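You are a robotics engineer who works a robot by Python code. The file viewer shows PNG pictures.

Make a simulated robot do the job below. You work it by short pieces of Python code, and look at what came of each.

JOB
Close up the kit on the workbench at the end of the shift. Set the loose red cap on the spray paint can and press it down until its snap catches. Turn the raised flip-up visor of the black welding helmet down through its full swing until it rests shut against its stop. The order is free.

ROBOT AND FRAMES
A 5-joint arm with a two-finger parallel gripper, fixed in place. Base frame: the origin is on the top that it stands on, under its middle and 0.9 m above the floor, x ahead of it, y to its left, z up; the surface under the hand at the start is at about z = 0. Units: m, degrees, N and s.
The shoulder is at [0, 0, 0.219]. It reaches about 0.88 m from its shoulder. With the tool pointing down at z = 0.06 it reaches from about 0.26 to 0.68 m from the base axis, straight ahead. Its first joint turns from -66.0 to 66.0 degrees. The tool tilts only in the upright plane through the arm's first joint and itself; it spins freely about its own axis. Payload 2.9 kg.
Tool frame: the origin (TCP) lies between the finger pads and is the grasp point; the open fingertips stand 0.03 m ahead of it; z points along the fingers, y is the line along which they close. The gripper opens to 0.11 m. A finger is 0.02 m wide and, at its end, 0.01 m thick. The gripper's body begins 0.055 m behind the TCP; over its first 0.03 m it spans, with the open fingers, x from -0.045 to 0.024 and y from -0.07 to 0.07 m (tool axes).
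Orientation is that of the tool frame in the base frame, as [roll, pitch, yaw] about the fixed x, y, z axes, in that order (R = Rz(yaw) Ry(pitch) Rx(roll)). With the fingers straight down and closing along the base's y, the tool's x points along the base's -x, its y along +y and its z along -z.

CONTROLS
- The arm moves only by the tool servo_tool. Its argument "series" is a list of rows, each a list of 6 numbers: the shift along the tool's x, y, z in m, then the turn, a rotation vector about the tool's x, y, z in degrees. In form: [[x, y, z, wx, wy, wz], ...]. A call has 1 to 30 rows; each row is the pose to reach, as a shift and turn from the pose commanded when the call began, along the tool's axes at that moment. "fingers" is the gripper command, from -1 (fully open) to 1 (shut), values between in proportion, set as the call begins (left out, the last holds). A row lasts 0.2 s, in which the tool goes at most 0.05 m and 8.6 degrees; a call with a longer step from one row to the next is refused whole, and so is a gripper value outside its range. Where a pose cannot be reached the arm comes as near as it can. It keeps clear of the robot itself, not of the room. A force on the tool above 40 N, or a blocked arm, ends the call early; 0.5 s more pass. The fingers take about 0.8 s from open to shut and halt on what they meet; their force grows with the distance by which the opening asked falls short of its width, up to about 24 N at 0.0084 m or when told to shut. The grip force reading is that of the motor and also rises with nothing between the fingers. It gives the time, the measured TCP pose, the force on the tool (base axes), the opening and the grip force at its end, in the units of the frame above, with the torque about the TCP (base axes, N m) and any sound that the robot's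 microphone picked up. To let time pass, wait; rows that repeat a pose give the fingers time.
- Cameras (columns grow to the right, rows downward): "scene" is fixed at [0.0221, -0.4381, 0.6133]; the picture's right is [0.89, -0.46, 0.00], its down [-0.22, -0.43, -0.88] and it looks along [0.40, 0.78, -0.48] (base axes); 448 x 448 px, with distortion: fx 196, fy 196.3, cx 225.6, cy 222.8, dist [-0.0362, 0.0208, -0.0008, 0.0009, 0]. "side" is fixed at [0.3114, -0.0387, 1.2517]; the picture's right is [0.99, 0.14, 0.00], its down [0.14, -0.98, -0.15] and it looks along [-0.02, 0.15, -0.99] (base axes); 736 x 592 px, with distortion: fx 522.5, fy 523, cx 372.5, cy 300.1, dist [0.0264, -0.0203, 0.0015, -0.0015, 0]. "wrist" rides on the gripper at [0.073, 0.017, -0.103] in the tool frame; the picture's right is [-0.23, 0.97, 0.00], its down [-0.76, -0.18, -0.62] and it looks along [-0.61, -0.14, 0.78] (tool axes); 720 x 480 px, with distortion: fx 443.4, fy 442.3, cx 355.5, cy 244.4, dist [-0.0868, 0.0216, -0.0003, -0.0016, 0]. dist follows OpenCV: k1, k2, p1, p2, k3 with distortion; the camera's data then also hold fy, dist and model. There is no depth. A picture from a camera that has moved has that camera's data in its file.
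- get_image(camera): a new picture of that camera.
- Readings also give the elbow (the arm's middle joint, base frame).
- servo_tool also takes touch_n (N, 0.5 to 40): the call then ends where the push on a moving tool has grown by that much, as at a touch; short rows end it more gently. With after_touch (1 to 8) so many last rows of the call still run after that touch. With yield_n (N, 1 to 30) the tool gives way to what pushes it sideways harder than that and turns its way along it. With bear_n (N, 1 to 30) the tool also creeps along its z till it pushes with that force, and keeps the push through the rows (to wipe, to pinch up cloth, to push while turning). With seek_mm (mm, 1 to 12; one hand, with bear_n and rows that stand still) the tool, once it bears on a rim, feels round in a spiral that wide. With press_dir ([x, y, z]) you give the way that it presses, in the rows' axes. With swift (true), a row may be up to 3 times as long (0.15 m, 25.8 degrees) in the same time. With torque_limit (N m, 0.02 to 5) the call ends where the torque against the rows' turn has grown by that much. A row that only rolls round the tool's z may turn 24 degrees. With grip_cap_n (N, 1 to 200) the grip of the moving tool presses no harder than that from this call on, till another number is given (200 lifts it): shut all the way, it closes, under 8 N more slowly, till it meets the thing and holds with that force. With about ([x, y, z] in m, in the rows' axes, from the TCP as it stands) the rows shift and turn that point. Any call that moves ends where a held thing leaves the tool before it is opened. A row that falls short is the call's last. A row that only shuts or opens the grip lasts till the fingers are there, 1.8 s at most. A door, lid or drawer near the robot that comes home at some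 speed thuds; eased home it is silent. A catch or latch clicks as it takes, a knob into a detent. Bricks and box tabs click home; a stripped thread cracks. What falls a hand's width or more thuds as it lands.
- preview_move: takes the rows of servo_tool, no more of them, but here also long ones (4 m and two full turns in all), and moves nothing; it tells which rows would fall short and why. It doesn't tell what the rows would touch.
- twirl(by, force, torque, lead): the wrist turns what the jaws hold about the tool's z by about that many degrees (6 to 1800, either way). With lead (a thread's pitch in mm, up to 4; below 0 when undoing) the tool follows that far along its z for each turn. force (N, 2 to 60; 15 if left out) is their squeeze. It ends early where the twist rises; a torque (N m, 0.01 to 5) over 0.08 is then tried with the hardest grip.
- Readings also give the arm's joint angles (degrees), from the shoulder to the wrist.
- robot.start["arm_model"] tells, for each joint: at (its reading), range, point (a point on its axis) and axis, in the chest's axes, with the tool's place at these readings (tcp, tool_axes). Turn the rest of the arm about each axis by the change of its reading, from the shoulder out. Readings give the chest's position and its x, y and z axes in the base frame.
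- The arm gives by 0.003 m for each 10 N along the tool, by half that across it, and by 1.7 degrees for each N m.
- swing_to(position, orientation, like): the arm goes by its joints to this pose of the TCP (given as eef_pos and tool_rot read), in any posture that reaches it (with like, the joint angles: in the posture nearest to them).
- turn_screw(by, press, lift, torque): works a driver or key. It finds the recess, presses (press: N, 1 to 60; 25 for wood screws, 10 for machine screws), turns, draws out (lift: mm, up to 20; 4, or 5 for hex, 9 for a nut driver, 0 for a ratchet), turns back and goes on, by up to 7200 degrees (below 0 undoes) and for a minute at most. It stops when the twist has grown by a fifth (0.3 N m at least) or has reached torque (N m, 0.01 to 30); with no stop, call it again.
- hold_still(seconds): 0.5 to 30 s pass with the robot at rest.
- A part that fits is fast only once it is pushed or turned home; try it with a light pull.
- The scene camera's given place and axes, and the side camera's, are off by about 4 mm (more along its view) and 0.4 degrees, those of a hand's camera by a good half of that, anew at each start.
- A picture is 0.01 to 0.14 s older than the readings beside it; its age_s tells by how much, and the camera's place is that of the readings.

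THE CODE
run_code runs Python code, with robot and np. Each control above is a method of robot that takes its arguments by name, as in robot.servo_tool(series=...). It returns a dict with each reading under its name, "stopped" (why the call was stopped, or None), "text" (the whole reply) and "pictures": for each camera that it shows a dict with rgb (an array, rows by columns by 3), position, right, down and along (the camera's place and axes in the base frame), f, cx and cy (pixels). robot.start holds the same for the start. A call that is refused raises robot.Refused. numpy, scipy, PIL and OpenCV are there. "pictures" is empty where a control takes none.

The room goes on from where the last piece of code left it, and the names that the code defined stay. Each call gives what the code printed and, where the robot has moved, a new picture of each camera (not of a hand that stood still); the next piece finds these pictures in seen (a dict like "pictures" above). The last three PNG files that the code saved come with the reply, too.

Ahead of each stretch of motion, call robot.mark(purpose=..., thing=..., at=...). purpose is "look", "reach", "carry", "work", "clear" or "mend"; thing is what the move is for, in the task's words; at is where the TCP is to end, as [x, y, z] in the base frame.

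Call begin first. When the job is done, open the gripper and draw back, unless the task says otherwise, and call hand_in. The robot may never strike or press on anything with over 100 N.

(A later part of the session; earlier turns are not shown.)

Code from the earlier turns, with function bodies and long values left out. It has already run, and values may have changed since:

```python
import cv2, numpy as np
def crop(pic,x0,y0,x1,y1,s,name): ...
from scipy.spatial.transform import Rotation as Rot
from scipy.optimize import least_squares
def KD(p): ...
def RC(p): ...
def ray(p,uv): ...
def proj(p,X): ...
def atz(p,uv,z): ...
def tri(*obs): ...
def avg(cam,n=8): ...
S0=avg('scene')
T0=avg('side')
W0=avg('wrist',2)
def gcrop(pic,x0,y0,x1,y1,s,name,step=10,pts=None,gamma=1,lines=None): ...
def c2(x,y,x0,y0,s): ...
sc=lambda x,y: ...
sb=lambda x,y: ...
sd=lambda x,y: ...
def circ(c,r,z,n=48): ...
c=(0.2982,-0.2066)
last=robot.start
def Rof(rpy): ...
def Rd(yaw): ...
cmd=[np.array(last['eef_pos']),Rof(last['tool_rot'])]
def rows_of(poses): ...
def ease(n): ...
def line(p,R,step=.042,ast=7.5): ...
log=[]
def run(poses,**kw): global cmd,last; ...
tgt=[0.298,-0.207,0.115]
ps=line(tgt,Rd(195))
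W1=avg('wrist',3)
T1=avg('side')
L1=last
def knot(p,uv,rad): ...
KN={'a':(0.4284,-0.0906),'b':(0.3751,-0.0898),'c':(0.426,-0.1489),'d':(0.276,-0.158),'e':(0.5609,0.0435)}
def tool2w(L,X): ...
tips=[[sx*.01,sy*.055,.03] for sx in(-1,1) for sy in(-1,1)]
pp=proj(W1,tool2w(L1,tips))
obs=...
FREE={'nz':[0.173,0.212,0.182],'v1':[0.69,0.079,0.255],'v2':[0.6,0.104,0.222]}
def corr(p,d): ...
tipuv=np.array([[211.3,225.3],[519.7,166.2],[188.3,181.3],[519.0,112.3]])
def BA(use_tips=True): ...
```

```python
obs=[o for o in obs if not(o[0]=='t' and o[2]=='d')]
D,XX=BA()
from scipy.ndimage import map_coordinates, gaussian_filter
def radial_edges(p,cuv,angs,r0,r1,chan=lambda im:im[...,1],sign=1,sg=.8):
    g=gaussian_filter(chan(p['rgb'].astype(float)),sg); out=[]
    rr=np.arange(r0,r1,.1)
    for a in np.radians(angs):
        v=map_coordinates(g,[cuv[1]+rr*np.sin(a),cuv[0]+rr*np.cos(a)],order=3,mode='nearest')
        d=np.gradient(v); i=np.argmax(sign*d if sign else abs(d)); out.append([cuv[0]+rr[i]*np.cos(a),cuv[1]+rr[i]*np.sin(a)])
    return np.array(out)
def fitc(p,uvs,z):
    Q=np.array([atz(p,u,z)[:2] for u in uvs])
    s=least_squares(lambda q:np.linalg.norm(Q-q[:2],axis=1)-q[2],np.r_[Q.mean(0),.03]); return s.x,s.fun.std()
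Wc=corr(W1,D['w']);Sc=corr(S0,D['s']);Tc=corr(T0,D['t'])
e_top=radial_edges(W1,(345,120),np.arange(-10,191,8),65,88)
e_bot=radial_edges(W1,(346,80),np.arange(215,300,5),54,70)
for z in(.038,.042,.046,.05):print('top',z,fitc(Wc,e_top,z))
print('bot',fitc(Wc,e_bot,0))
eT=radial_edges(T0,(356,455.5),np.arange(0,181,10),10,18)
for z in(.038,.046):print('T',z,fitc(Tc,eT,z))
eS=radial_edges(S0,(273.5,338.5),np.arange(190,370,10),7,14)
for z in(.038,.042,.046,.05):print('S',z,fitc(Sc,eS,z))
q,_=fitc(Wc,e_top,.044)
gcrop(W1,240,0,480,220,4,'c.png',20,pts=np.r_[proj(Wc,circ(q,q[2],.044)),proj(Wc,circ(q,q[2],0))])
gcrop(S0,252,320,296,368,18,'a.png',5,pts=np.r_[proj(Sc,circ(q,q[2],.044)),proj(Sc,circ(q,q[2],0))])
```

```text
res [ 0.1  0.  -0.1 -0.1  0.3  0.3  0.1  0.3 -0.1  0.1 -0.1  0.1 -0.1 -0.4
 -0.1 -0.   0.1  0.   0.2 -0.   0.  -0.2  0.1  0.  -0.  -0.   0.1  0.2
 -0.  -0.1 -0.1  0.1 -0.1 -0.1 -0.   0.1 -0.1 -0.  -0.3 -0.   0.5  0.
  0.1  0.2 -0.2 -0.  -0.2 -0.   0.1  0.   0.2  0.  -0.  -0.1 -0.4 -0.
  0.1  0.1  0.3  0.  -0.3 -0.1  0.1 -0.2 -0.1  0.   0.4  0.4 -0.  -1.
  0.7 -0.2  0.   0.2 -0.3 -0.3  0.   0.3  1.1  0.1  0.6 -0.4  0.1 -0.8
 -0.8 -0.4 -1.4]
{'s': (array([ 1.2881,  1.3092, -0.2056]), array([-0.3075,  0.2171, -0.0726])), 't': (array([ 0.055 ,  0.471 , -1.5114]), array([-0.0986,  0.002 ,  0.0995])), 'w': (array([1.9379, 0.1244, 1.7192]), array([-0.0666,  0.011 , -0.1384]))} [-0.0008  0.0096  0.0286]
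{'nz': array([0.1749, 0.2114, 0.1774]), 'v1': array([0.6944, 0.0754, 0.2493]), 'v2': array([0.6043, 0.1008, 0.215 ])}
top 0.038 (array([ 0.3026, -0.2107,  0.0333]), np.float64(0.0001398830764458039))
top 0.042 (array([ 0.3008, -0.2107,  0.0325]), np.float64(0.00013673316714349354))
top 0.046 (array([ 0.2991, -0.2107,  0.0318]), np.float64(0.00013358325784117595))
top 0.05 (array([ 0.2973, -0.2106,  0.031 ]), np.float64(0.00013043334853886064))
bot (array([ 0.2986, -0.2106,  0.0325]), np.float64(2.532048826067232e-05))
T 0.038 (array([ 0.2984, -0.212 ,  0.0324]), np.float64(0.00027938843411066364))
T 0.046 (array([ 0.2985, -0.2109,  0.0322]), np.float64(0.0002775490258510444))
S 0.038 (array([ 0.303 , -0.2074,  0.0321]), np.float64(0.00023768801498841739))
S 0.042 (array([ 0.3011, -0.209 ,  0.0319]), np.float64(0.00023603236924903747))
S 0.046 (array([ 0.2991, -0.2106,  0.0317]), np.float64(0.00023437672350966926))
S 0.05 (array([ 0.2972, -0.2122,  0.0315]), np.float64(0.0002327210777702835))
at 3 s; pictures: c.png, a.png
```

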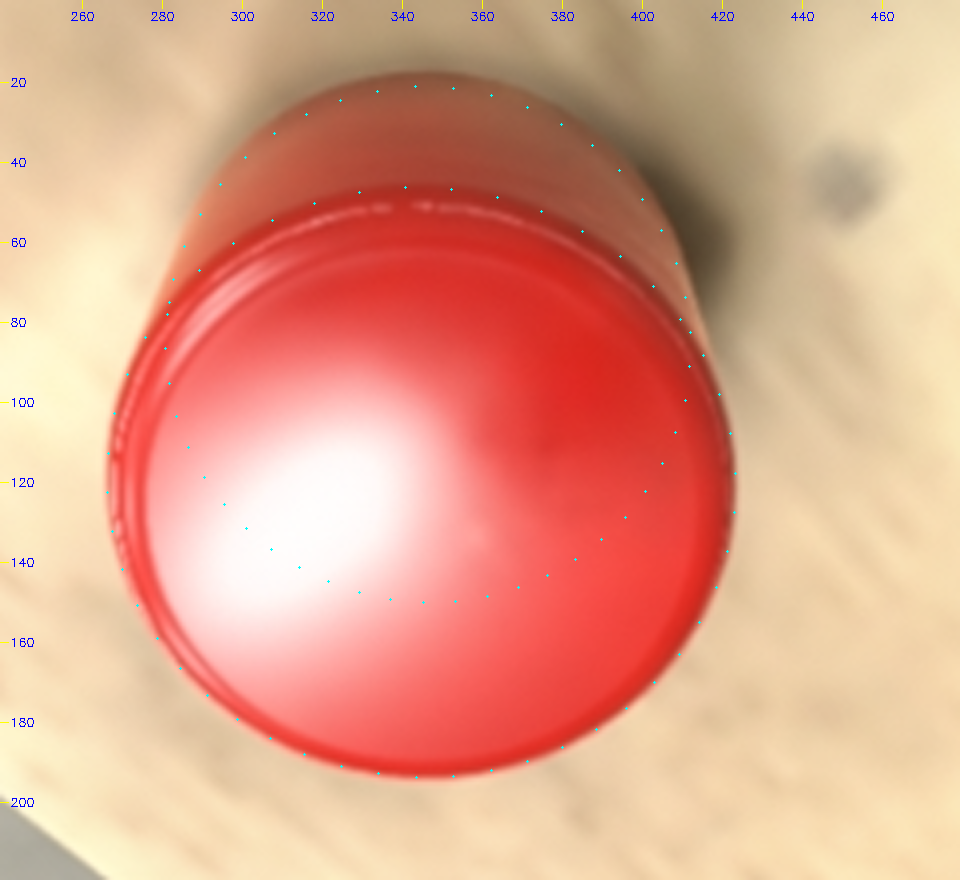

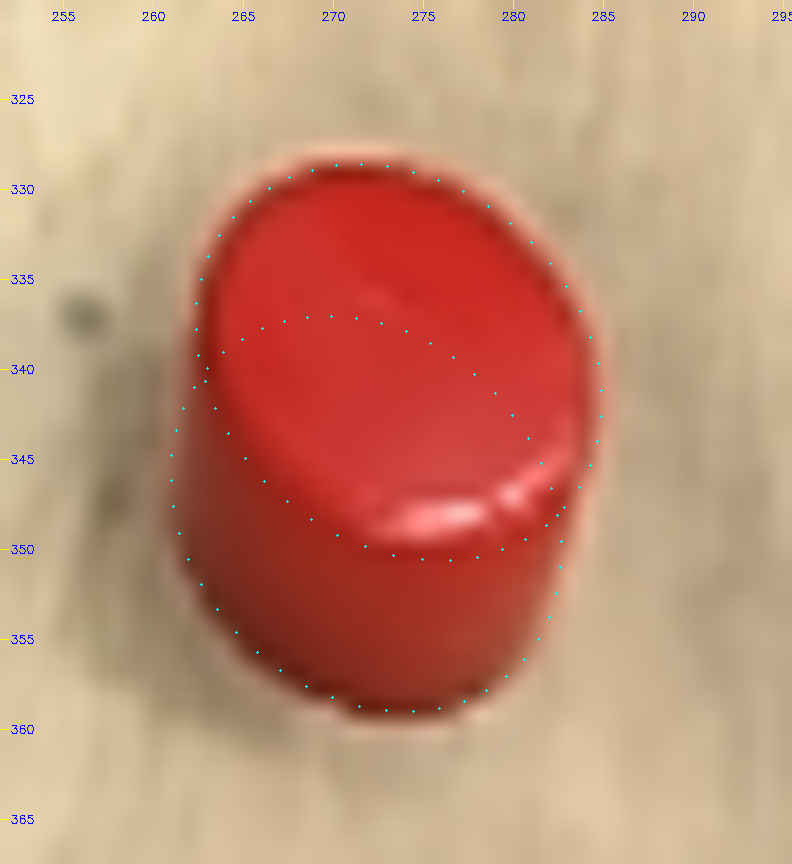

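```python
robot.mark(purpose='reach',thing='red cap',at=[0.2988,-0.2104,0.037])
r=run(line([0.2988,-0.2103,0.0375],Rd(195),step=.025),fingers=-0.6)
W2=avg('wrist',2);L2=last
Wc2=corr(W2,D['w'])
cu=proj(Wc2,[0.2987,-0.2107,.047])[0]
gcrop(W2,180,60,580,400,2,'c.png',20,pts=np.r_[proj(Wc2,circ((0.2987,-0.2107),.0317,.047)),proj(Wc2,circ((0.2987,-0.2107),.0325,0))])
```

```text
clock: 4.9
eef_pos: [0.2991, -0.2119, 0.0389]
tool_rot: [179.9, -0.1, -165.1]
wrist_force: [-0.3, 1.3, -0.1]
ft_torque: [-0.01, 0.03, 0.01]
grip_width: 0.0879
grasp_force: 0.2
joint angles: [35.3, 24.5, 0.0, 124.8, 0.0, 30.9, -50.2]
elbow: [0.1377, -0.1002, 0.5149]
joints allow a turn about the tool's z of: [220.0, -120.0]
chest position: [0.0011, 0.0003, 0.2198]
chest axes: [[1.0, 0.0, 0.0], [0.0, 1.0, 0.0], [0.0, 0.0, 1.0]]
at 5 s; pictures: scene, wrist, side, c.png
```

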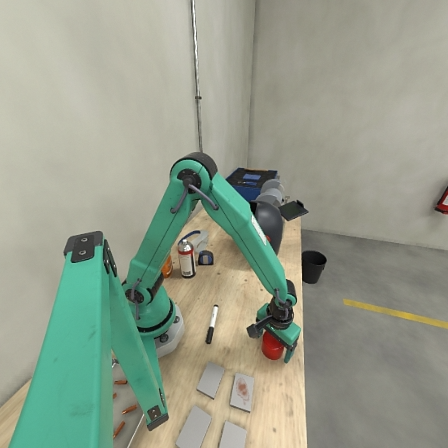

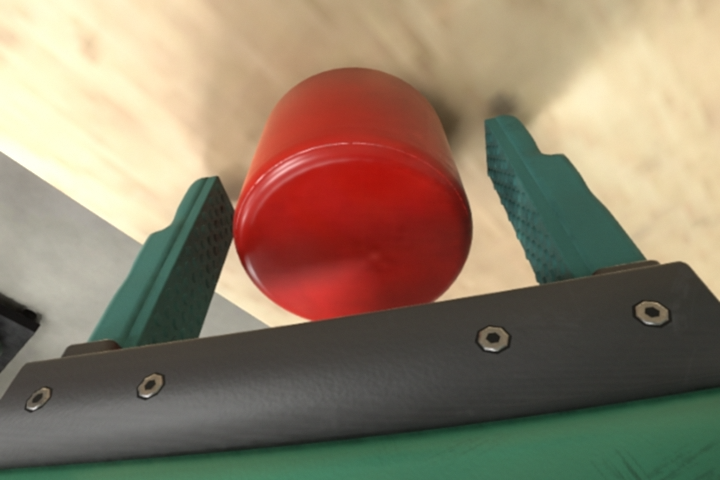

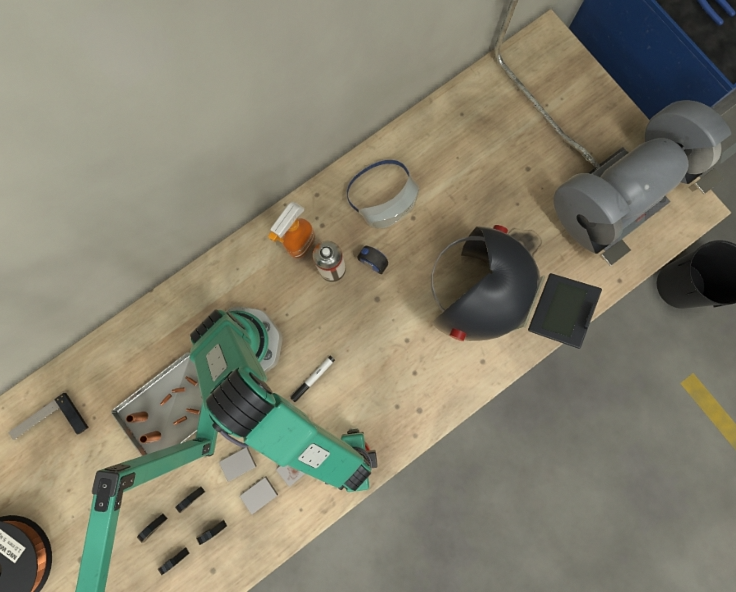

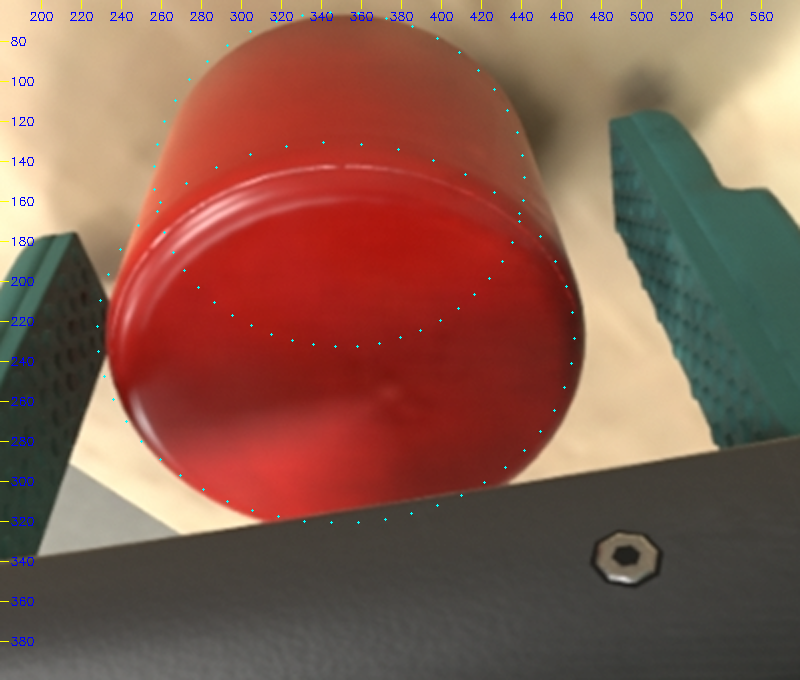

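```python
r=run([(np.array([0.2986,-0.2090,0.0365]),Rd(195))]*3,fingers=1)
W3=avg('wrist',2);L3=last
Tc1=corr(T1,D['t'])
eb=radial_edges(T1,(331,268),np.arange(10,150,8),11,16)
print('can bottom',fitc(Tc1,eb,0))
et=radial_edges(T1,(327,254.5),np.arange(0,140,8),12,15.5,sign=-1)
for z in(.13,.14,.15):print('can shoulder',z,fitc(Tc1,et,z))
cc=(0.1749,0.2114)
gcrop(S0,165,230,215,285,16,'a.png',5,pts=np.r_[proj(Sc,circ(cc,.031,0)),proj(Sc,circ(cc,.031,.138)),proj(Sc,circ(cc,.007,.178,12))])
gcrop(T1,260,195,400,295,7,'b.png',10,pts=np.r_[proj(Tc1,circ(cc,.031,0)),proj(Tc1,circ(cc,.031,.138)),proj(Tc1,circ(cc,.007,.178,12))])
print('bottle head',[atz(Tc1,u,.22) for u in((270,231),(280,237),(304,209),(293,202))])
print('headband',atz(Tc1,(431,280),.19),atz(Tc1,(435,323),.15))
```

```text
clock: 6.0
eef_pos: [0.2981, -0.2105, 0.0367]
tool_rot: [179.9, -0.1, -165.1]
wrist_force: [-0.6, -1.0, 0.3]
mean force: [0.01, -0.11, 0.4]
ft_torque: [0.03, 0.01, -0.01]
grip_width: 0.0648
grasp_force: 24.2
joint angles: [35.1, 24.6, 0.0, 124.9, 0.0, 30.6, -50.0]
elbow: [0.1377, -0.1002, 0.5149]
joints allow a turn about the tool's z of: [220.0, -120.0]
chest position: [0.0011, 0.0003, 0.2198]
chest axes: [[1.0, 0.0, 0.0], [0.0, 1.0, 0.0], [0.0, 0.0, 1.0]]
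can bottom (array([0.1735, 0.214 , 0.036 ]), np.float64(0.0003210476783292221))
can shoulder 0.13 (array([0.1759, 0.2085, 0.0245]), np.float64(0.0006817458023749688))
can shoulder 0.14 (array([0.1771, 0.2063, 0.0243]), np.float64(0.0006756757126377193))
can shoulder 0.15 (array([0.1783, 0.2041, 0.0241]), np.float64(0.0006696056229004709))
bottle head [array([0.0621, 0.2257, 0.22  ]), array([0.0843, 0.2163, 0.22  ]), array([0.123 , 0.2816, 0.22  ]), array([0.0983, 0.2931, 0.22  ])]
headband [0.4022 0.1782 0.19  ] [0.4257 0.0956 0.15  ]
at 6 s; pictures: scene, wrist, side, a.png, b.png
```

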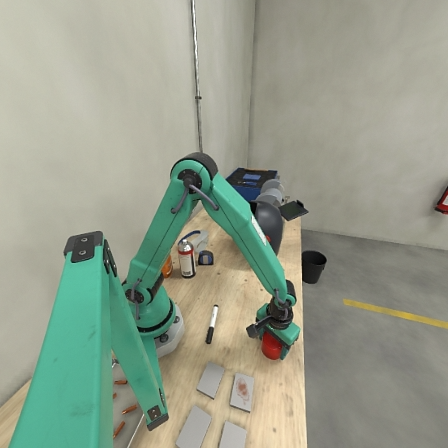

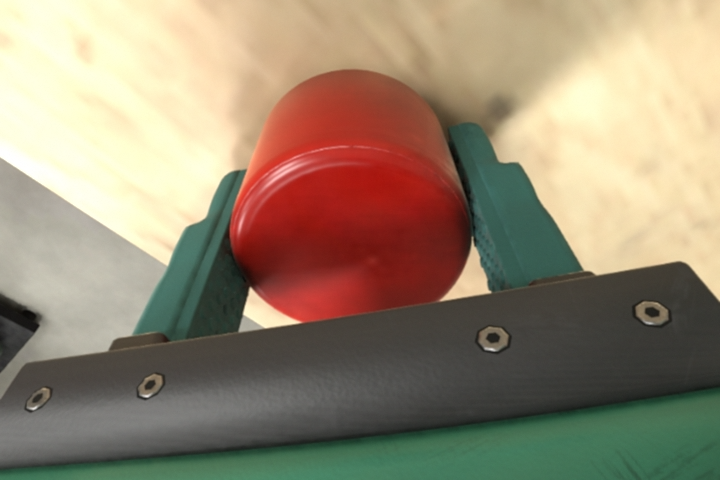

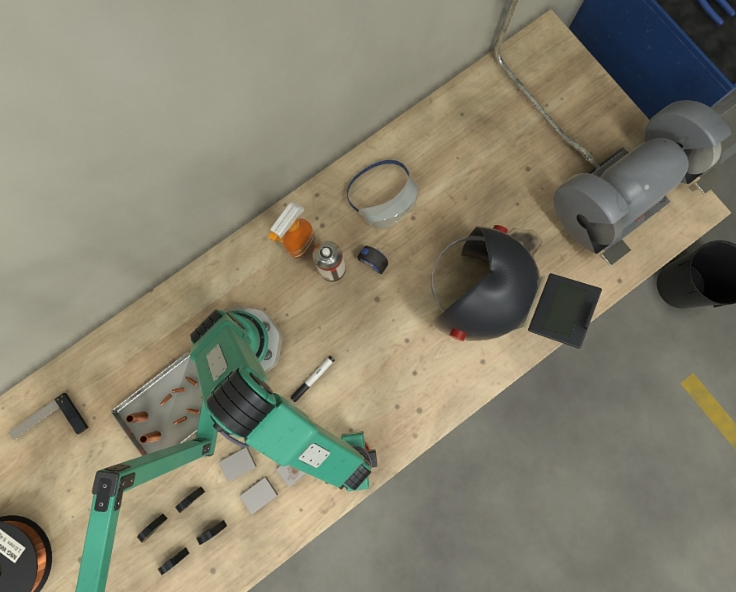

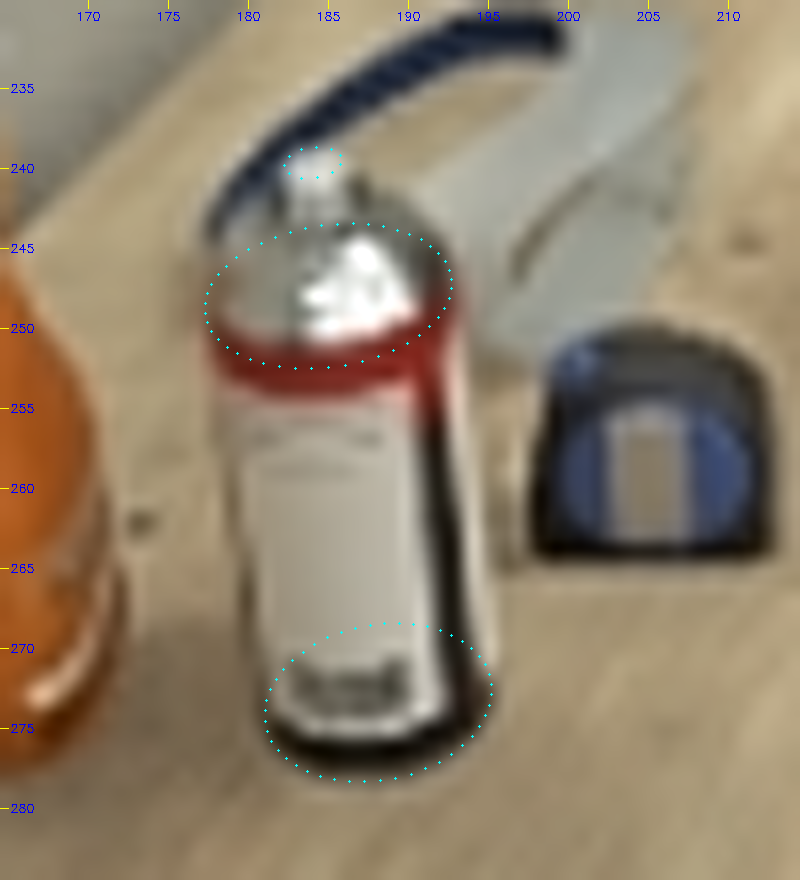

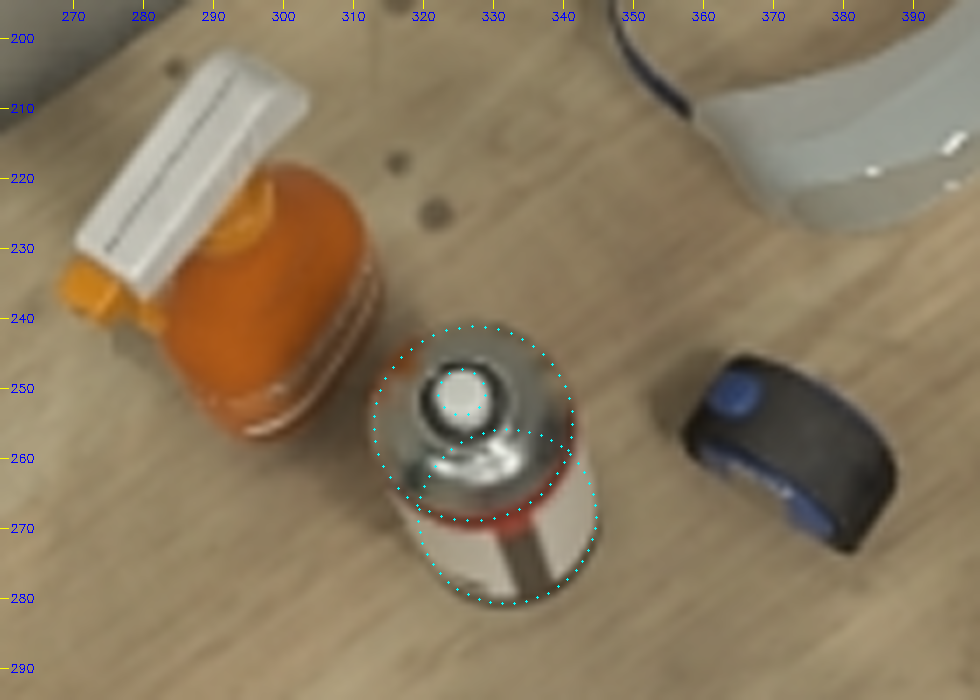

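```python
from scipy.interpolate import CubicSpline, PchipInterpolator
def path(wps,R,n):
    p0,R0=cmd; W=np.array([p0]+[np.array(w,float) for w in wps])
    t=np.r_[0,np.cumsum(np.linalg.norm(np.diff(W,axis=0),axis=1))]; t/=t[-1]
    cs=PchipInterpolator(t,W); rv=(R0.inv()*R).as_rotvec()
    return [(cs(s),R0*Rot.from_rotvec(rv*s)) for s in ease(n)]
ps=path([(0.2986,-0.207,0.08),(0.295,-0.10,0.20),(0.275,0.07,0.255),(0.21,0.18,0.255),(0.1749,0.2114,0.235)],Rd(310),20)
pv=robot.preview_move(series=rows_of(ps))['text'];print(pv)
if 'every row' in pv:
    robot.mark(purpose='carry',thing='red cap',at=[0.1749,0.2114,0.185])
    r=run(ps)
    W4=avg('wrist',3);S4=avg('scene');T4=avg('side');L4=last
```

```text
every row is in reach
clock: 10.5
eef_pos: [0.1753, 0.2113, 0.2355]
tool_rot: [179.9, 0.0, -49.9]
wrist_force: [-0.1, 0.4, -0.5]
ft_torque: [0.02, 0.01, 0.0]
grip_width: 0.0648
grasp_force: 24.2
joint angles: [-50.4, -12.5, 0.0, 128.1, 0.0, 64.5, -79.6]
elbow: [-0.0286, -0.0345, 0.557]
joints allow a turn about the tool's z of: [250.0, -90.0]
chest position: [0.0011, 0.0003, 0.2198]
chest axes: [[1.0, 0.0, 0.0], [0.0, 1.0, 0.0], [0.0, 0.0, 1.0]]
at 11 s; pictures: scene, wrist, side
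```

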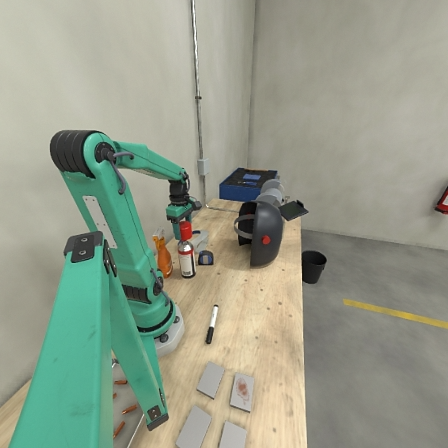

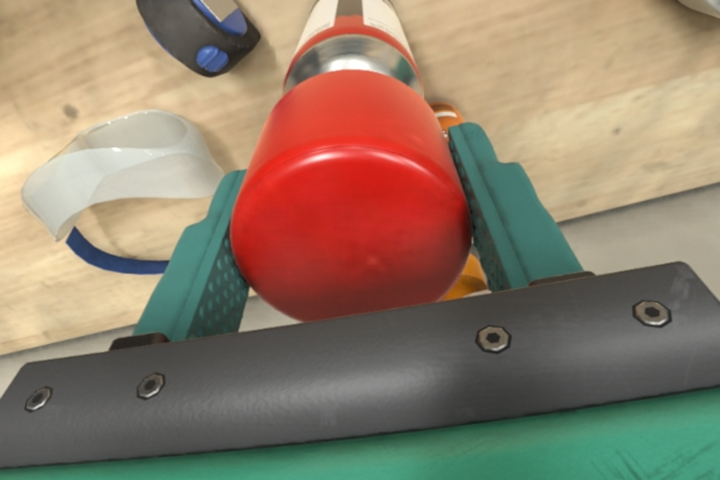

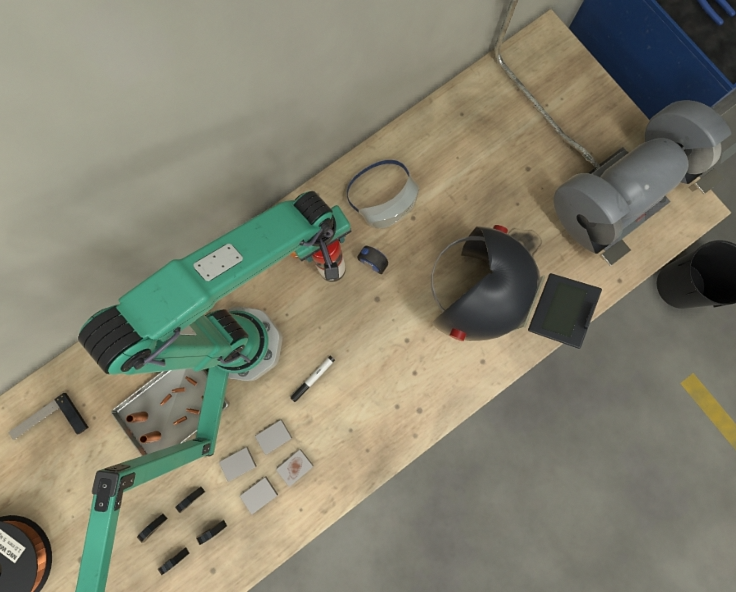

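```python
Wc4=corr(W4,D['w'])
zc=L4['eef_pos'][2]-0.0372
ecap=radial_edges(W4,(350,150),np.arange(212,325,4),70,95,chan=lambda im:im[...,1]-im[...,0])
print('cap rim',fitc(Wc4,ecap,zc))
ecan=radial_edges(W4,(352,97),np.arange(200,335,4),57,67,chan=lambda im:im[...,0]-im[...,1])
for z in(.135,.14,.145,.15):print('can',z,fitc(Wc4,ecan,z))
gcrop(W4,255,0,455,140,5,'a.png',20,pts=np.r_[ecap,ecan])
gcrop(S4,160,205,215,285,12,'b.png',5,pts=np.r_[proj(Sc,circ(L4['eef_pos'],.0325,zc)),proj(Sc,circ(cc,.0325,.143))])
gcrop(T4,295,215,360,290,12,'c.png',5,pts=np.r_[proj(Tc,circ(L4['eef_pos'],.0325,zc)),proj(Tc,circ(cc,.0325,.143))])
```

```text
cap rim (array([0.174 , 0.2108, 0.0325]), np.float64(5.561004750471848e-05))
can 0.135 (array([0.1727, 0.214 , 0.0321]), np.float64(5.648128492082623e-05))
can 0.14 (array([0.1736, 0.2122, 0.0313]), np.float64(5.5080693188210636e-05))
can 0.145 (array([0.1744, 0.2105, 0.0305]), np.float64(5.368010145559659e-05))
can 0.15 (array([0.1752, 0.2088, 0.0297]), np.float64(5.2279509722985376e-05))
at 11 s; pictures: a.png, b.png, c.png
```

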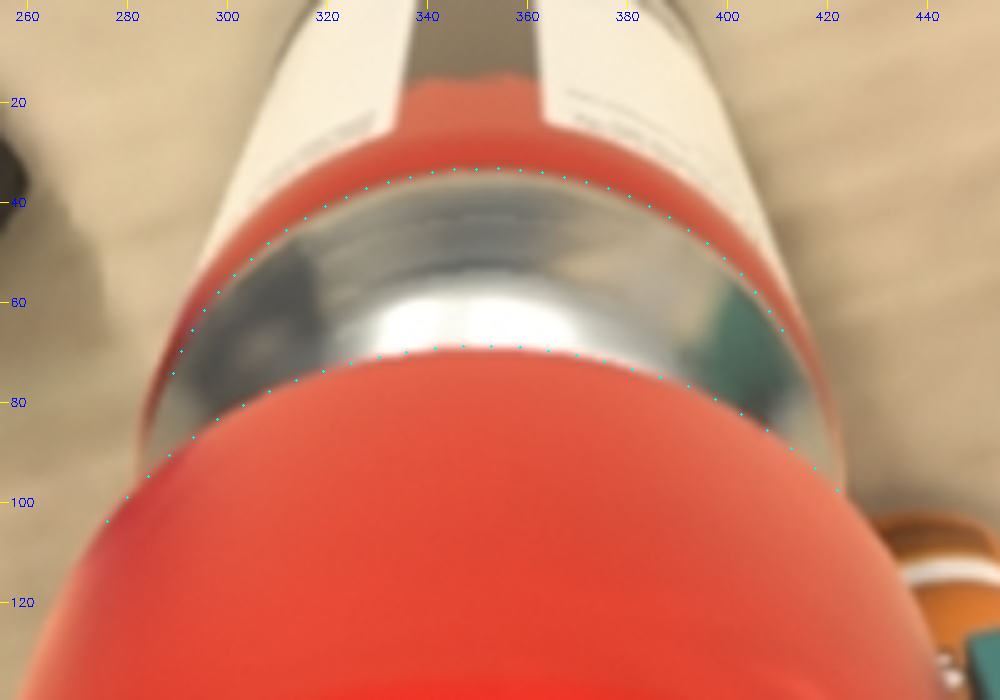

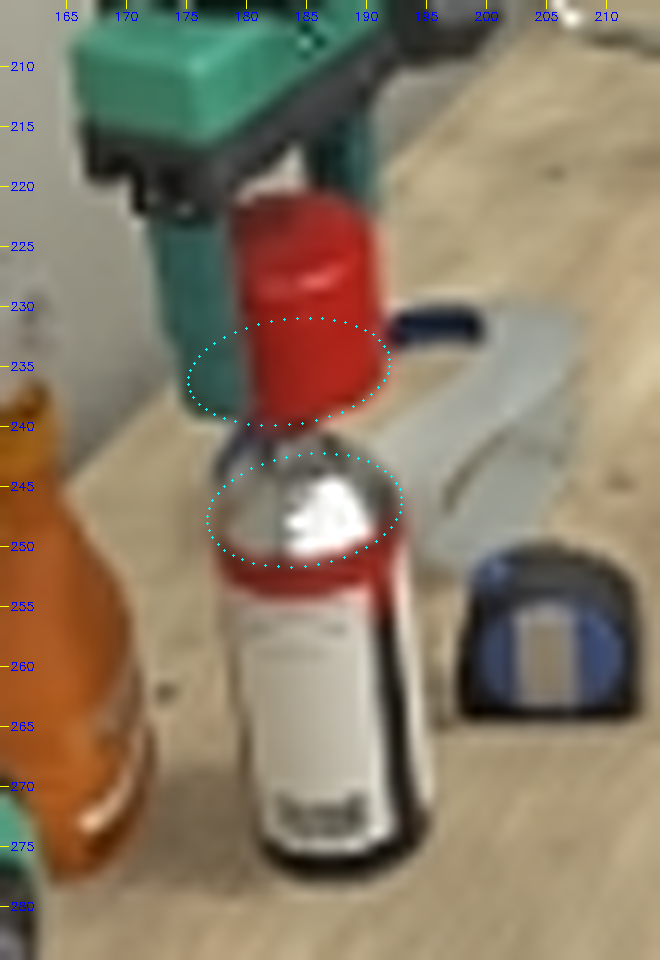

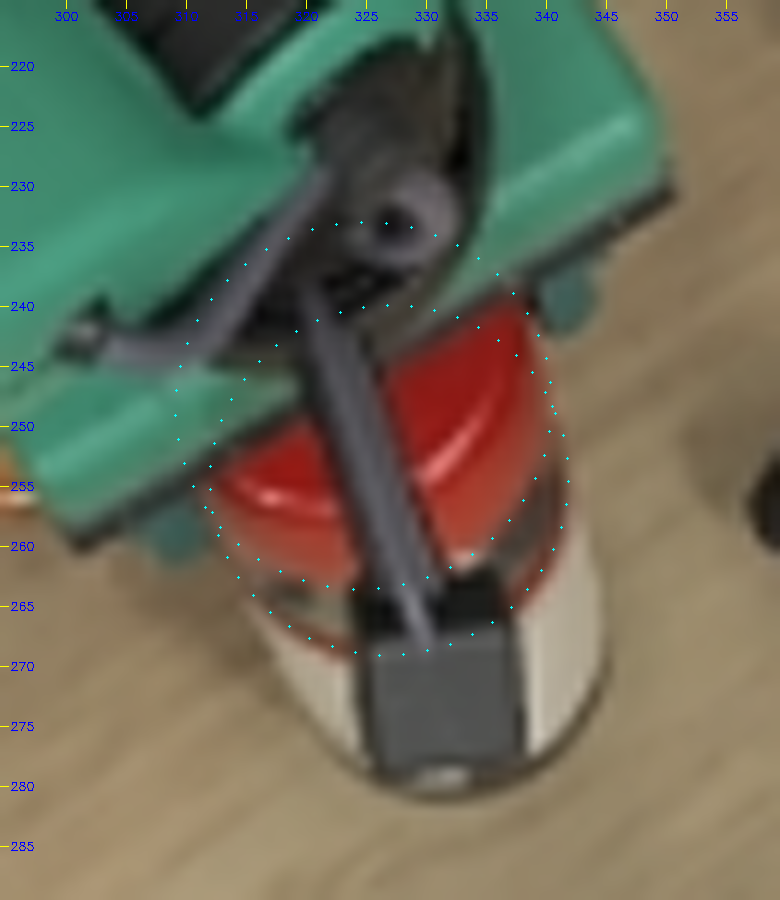

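```python
robot.mark(purpose='carry',thing='red cap',at=[0.1749,0.2114,0.190])
r=run(line([0.1750,0.2115,0.1905],Rd(310),step=.008),touch_n=4)
W5=avg('wrist',3);L5=last
Wc5=corr(W5,D['w'])
zc=L5['eef_pos'][2]-0.0372
print('cap rim',fitc(Wc5,ecap,zc))
gcrop(W5,240,0,470,180,4,'a.png',20,pts=np.r_[ecap,proj(Wc5,circ((0.1742,0.2109),.0307,.144))])
```

```text
clock: 13.0
eef_pos: [0.175, 0.2107, 0.1908]
tool_rot: [179.9, 0.0, -49.9]
wrist_force: [0.5, -0.1, 0.2]
ft_torque: [0.02, 0.03, -0.01]
grip_width: 0.0648
grasp_force: 24.4
joint angles: [-50.3, -8.7, 0.0, 133.1, 0.0, 55.7, -79.7]
elbow: [-0.0156, -0.0186, 0.5578]
joints allow a turn about the tool's z of: [250.0, -90.0]
chest position: [0.0011, 0.0003, 0.2198]
chest axes: [[1.0, 0.0, 0.0], [0.0, 1.0, 0.0], [0.0, 0.0, 1.0]]
cap rim (array([0.1742, 0.2101, 0.0324]), np.float64(5.539291185342075e-05))
at 13 s; pictures: scene, wrist, side, a.png
```

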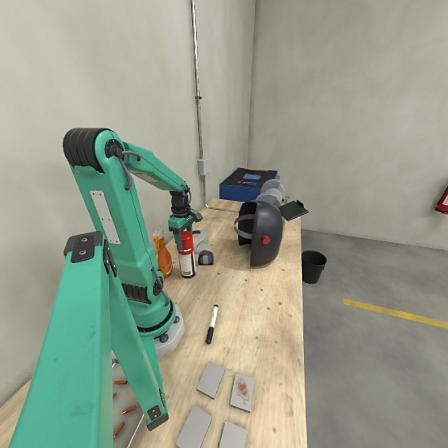

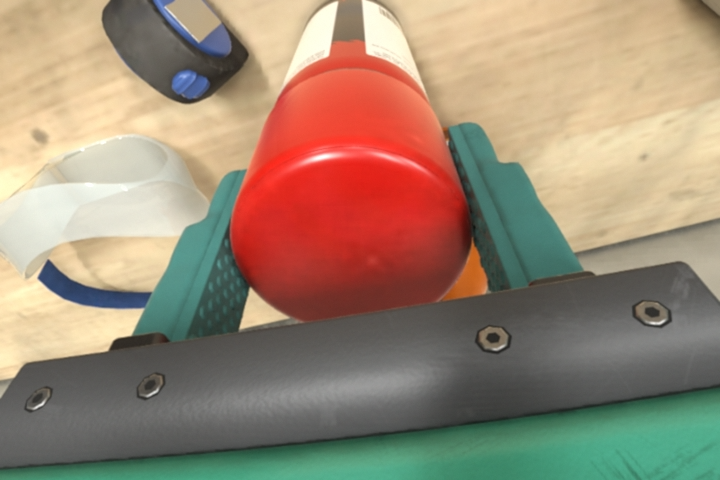

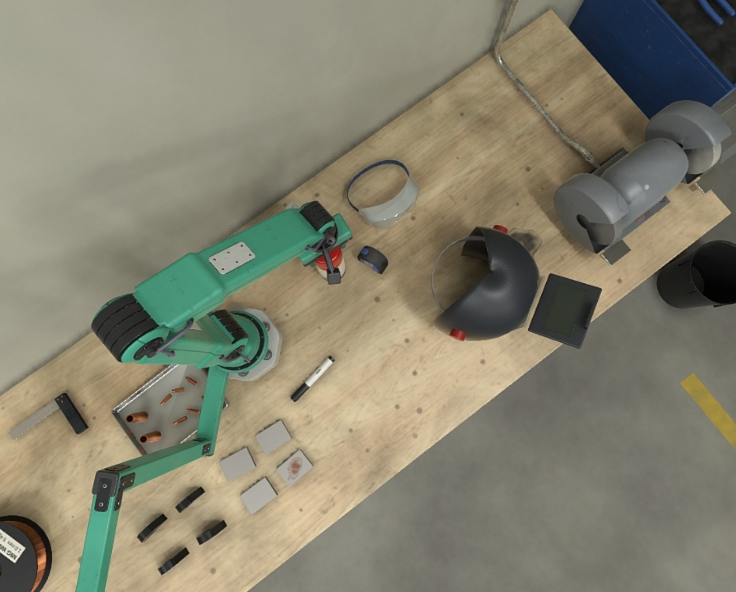

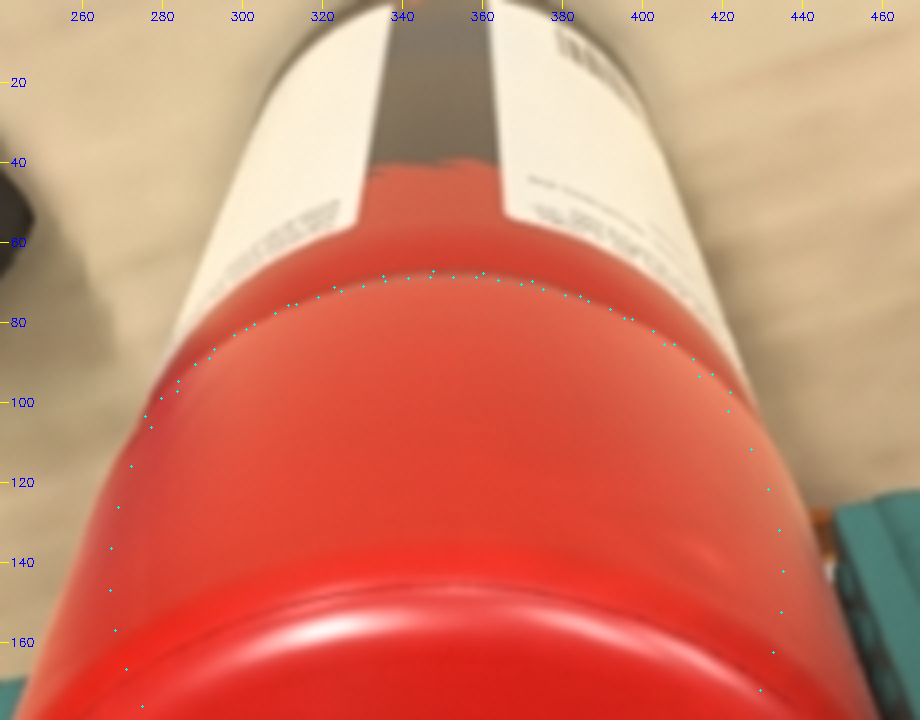

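```python
robot.mark(purpose='work',thing='red cap',at=[0.175,0.2114,0.178])
ps=[(np.array([0.1749,0.2119,z]),Rd(310)) for z in np.arange(0.189,0.164,-0.0015)]
r=run(ps,touch_n=22)
W6=avg('wrist',3);L6=last;S6=avg('scene')
gcrop(W6,240,0,470,180,4,'a.png',20,pts=ecap)
gcrop(S6,160,205,215,285,12,'b.png',5)
```

```text
clock: 15.8
eef_pos: [0.1759, 0.2125, 0.1845]
tool_rot: [179.9, 0.0, -50.0]
wrist_force: [-0.7, 0.1, 1.9]
ft_torque: [-0.01, -0.04, -0.02]
grip_width: 0.0648
grasp_force: 23.9
joint angles: [-50.5, -8.0, 0.0, 133.7, 0.0, 54.4, -79.5]
elbow: [-0.0108, -0.0171, 0.561]
joints allow a turn about the tool's z of: [250.0, -90.0]
chest position: [0.0011, 0.0003, 0.2198]
chest axes: [[1.0, 0.0, 0.0], [0.0, 1.0, 0.0], [0.0, 0.0, 1.0]]
heard: snap
stopped in row 12: the force on the tool changed by as much as was asked; the commanded pose now lies on the row's line, as far along as the tool got
at 16 s; pictures: scene, wrist, side, a.png, b.png
```

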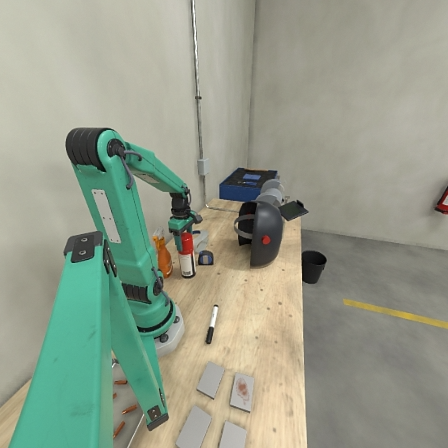

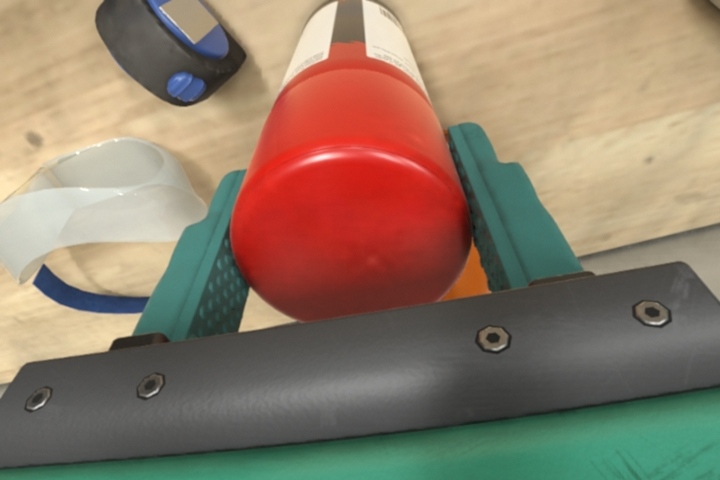

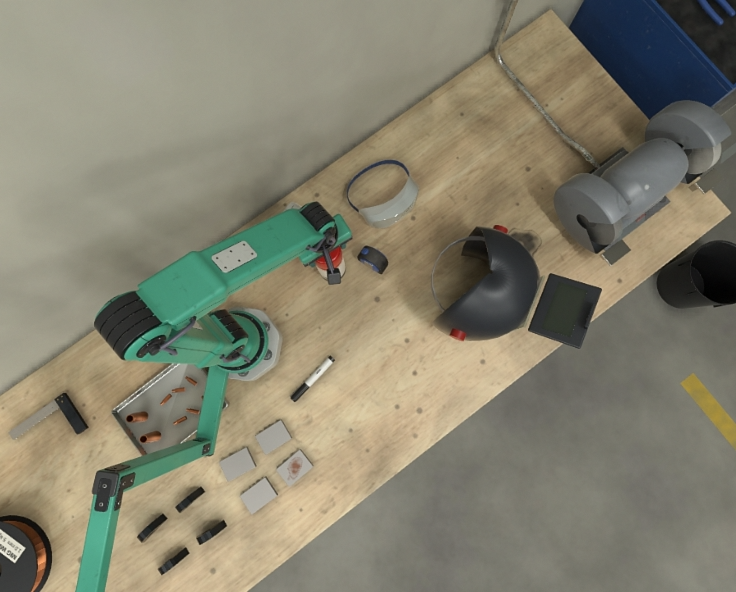

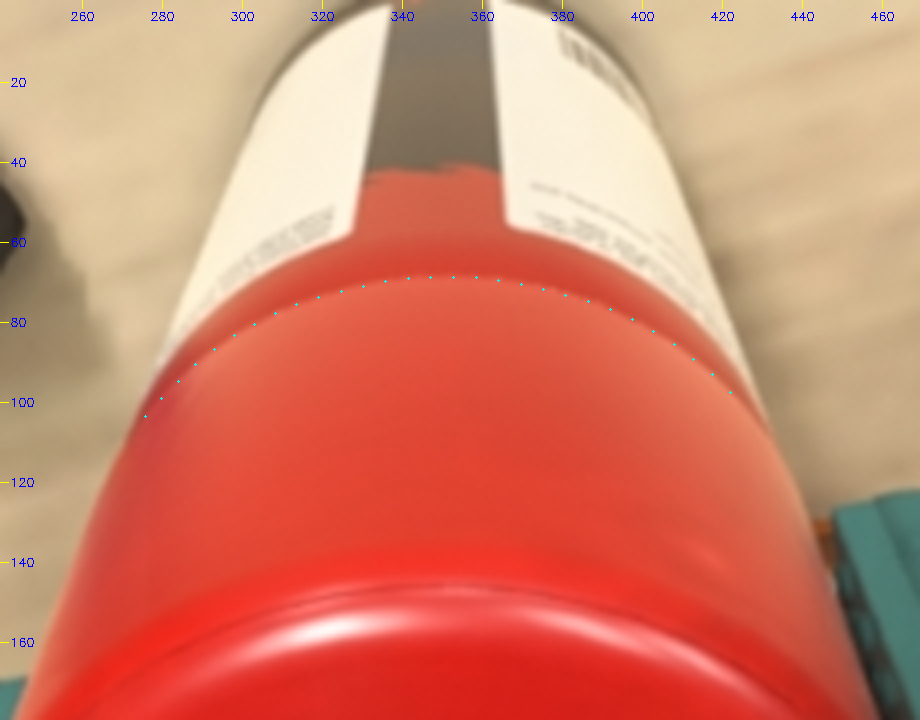

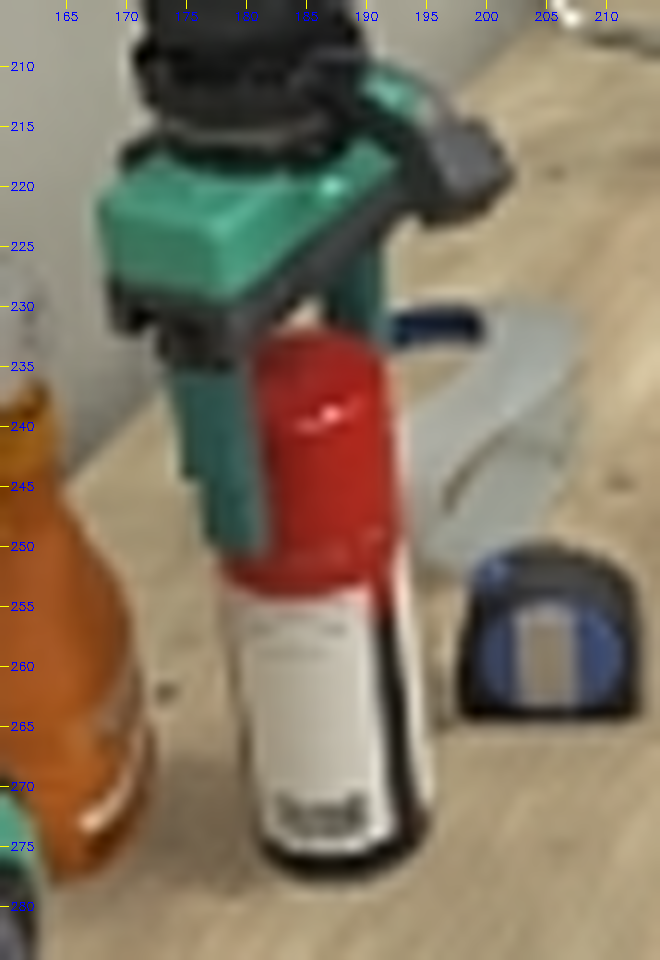

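```python
robot.mark(purpose='work',thing='red cap',at=[0.175,0.212,0.189])
cmd=[np.array([0.1749,0.2119,0.1845]),Rd(310)]
ps=[(np.array([0.1749,0.2119,z]),Rd(310)) for z in(0.186,0.188,0.1895,0.1895,0.1895,0.1895)]
r=run(ps)
W7=avg('wrist',3);L7=last
gcrop(W7,240,0,470,180,4,'a.png',20,pts=ecap)
```

```text
clock: 17.1
eef_pos: [0.1758, 0.2099, 0.1878]
tool_rot: [179.9, 0.0, -49.9]
wrist_force: [-0.5, -0.4, -4.7]
mean force: [-0.41, -0.18, -3.89]
ft_torque: [0.01, -0.02, 0.03]
grip_width: 0.0648
grasp_force: 24.4
joint angles: [-50.3, -8.4, 0.0, 133.4, 0.0, 55.1, -79.7]
elbow: [-0.0111, -0.0155, 0.561]
joints allow a turn about the tool's z of: [250.0, -90.0]
chest position: [0.0011, 0.0003, 0.2198]
chest axes: [[1.0, 0.0, 0.0], [0.0, 1.0, 0.0], [0.0, 0.0, 1.0]]
at 17 s; pictures: scene, wrist, side, a.png
```

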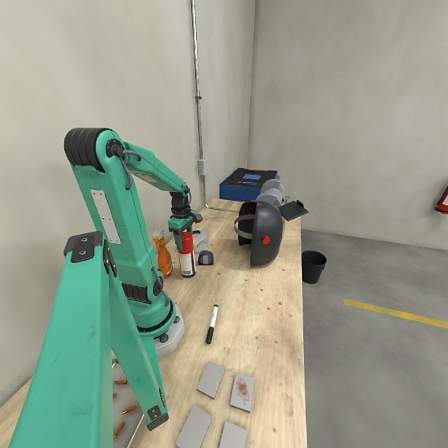

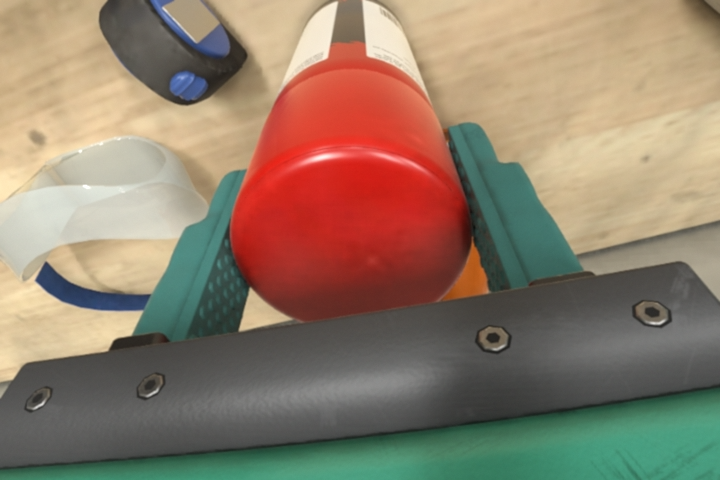

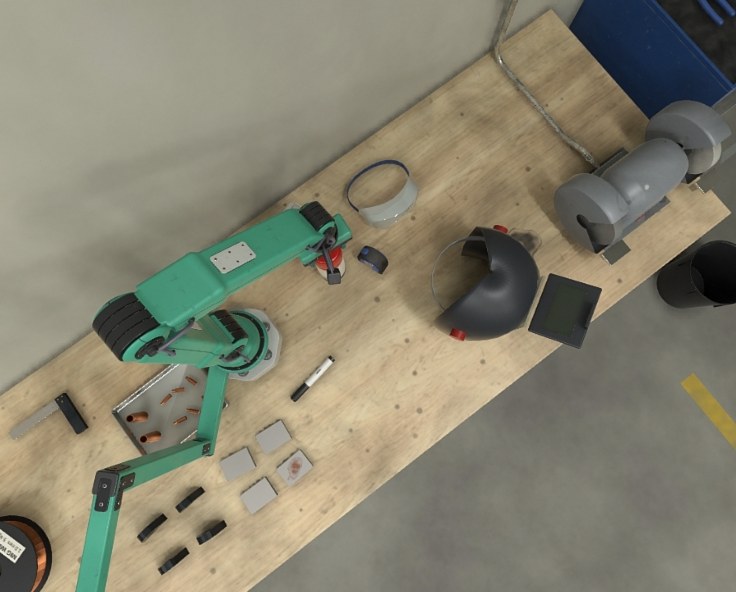

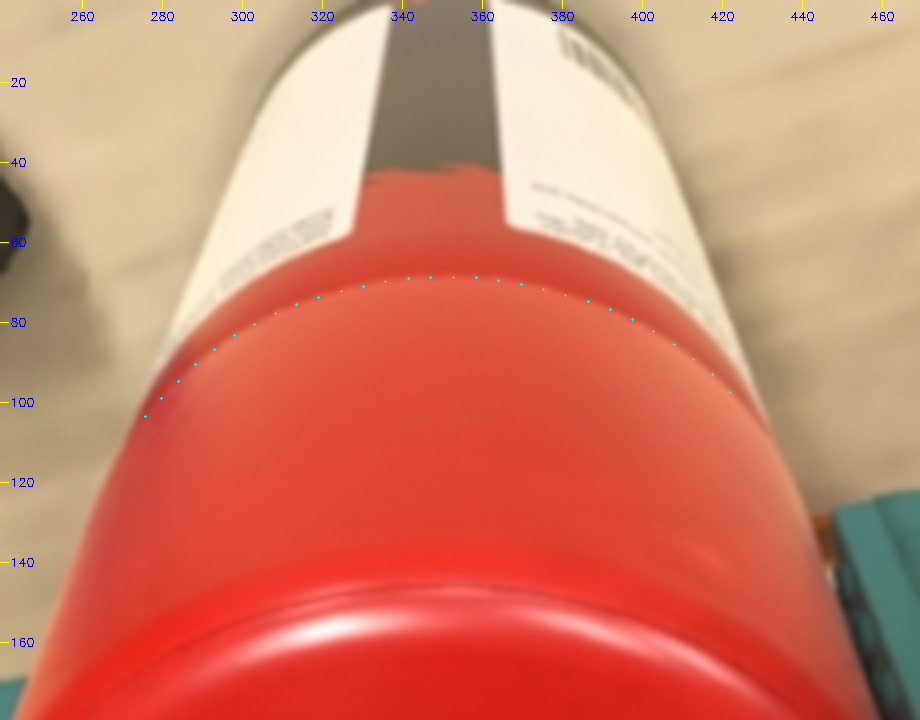

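```python
robot.mark(purpose='carry',thing='spray paint can',at=[0.175,0.212,0.184])
ps=[(np.array([0.1749,0.2119,z]),Rd(310)) for z in(0.187,0.185,0.1838)]
r=run(ps)
gcrop(T4,505,260,615,360,9,'a.png',10,gamma=.6)
gcrop(S4,225,190,320,275,11,'b.png',5,gamma=.6)
gcrop(W0,400,180,640,320,4,'c.png',20,gamma=.7)
```

```text
clock: 18.0
eef_pos: [0.1745, 0.2106, 0.1845]
tool_rot: [179.9, 0.0, -49.9]
wrist_force: [-0.4, -1.1, 1.0]
ft_torque: [-0.01, 0.03, -0.01]
grip_width: 0.0648
grasp_force: 23.9
joint angles: [-50.3, -8.0, 0.0, 133.7, 0.0, 54.4, -79.7]
elbow: [-0.0117, -0.0157, 0.5585]
joints allow a turn about the tool's z of: [250.0, -90.0]
chest position: [0.0011, 0.0003, 0.2198]
chest axes: [[1.0, 0.0, 0.0], [0.0, 1.0, 0.0], [0.0, 0.0, 1.0]]
at 18 s; pictures: scene, wrist, side, a.png, b.png, c.png
```

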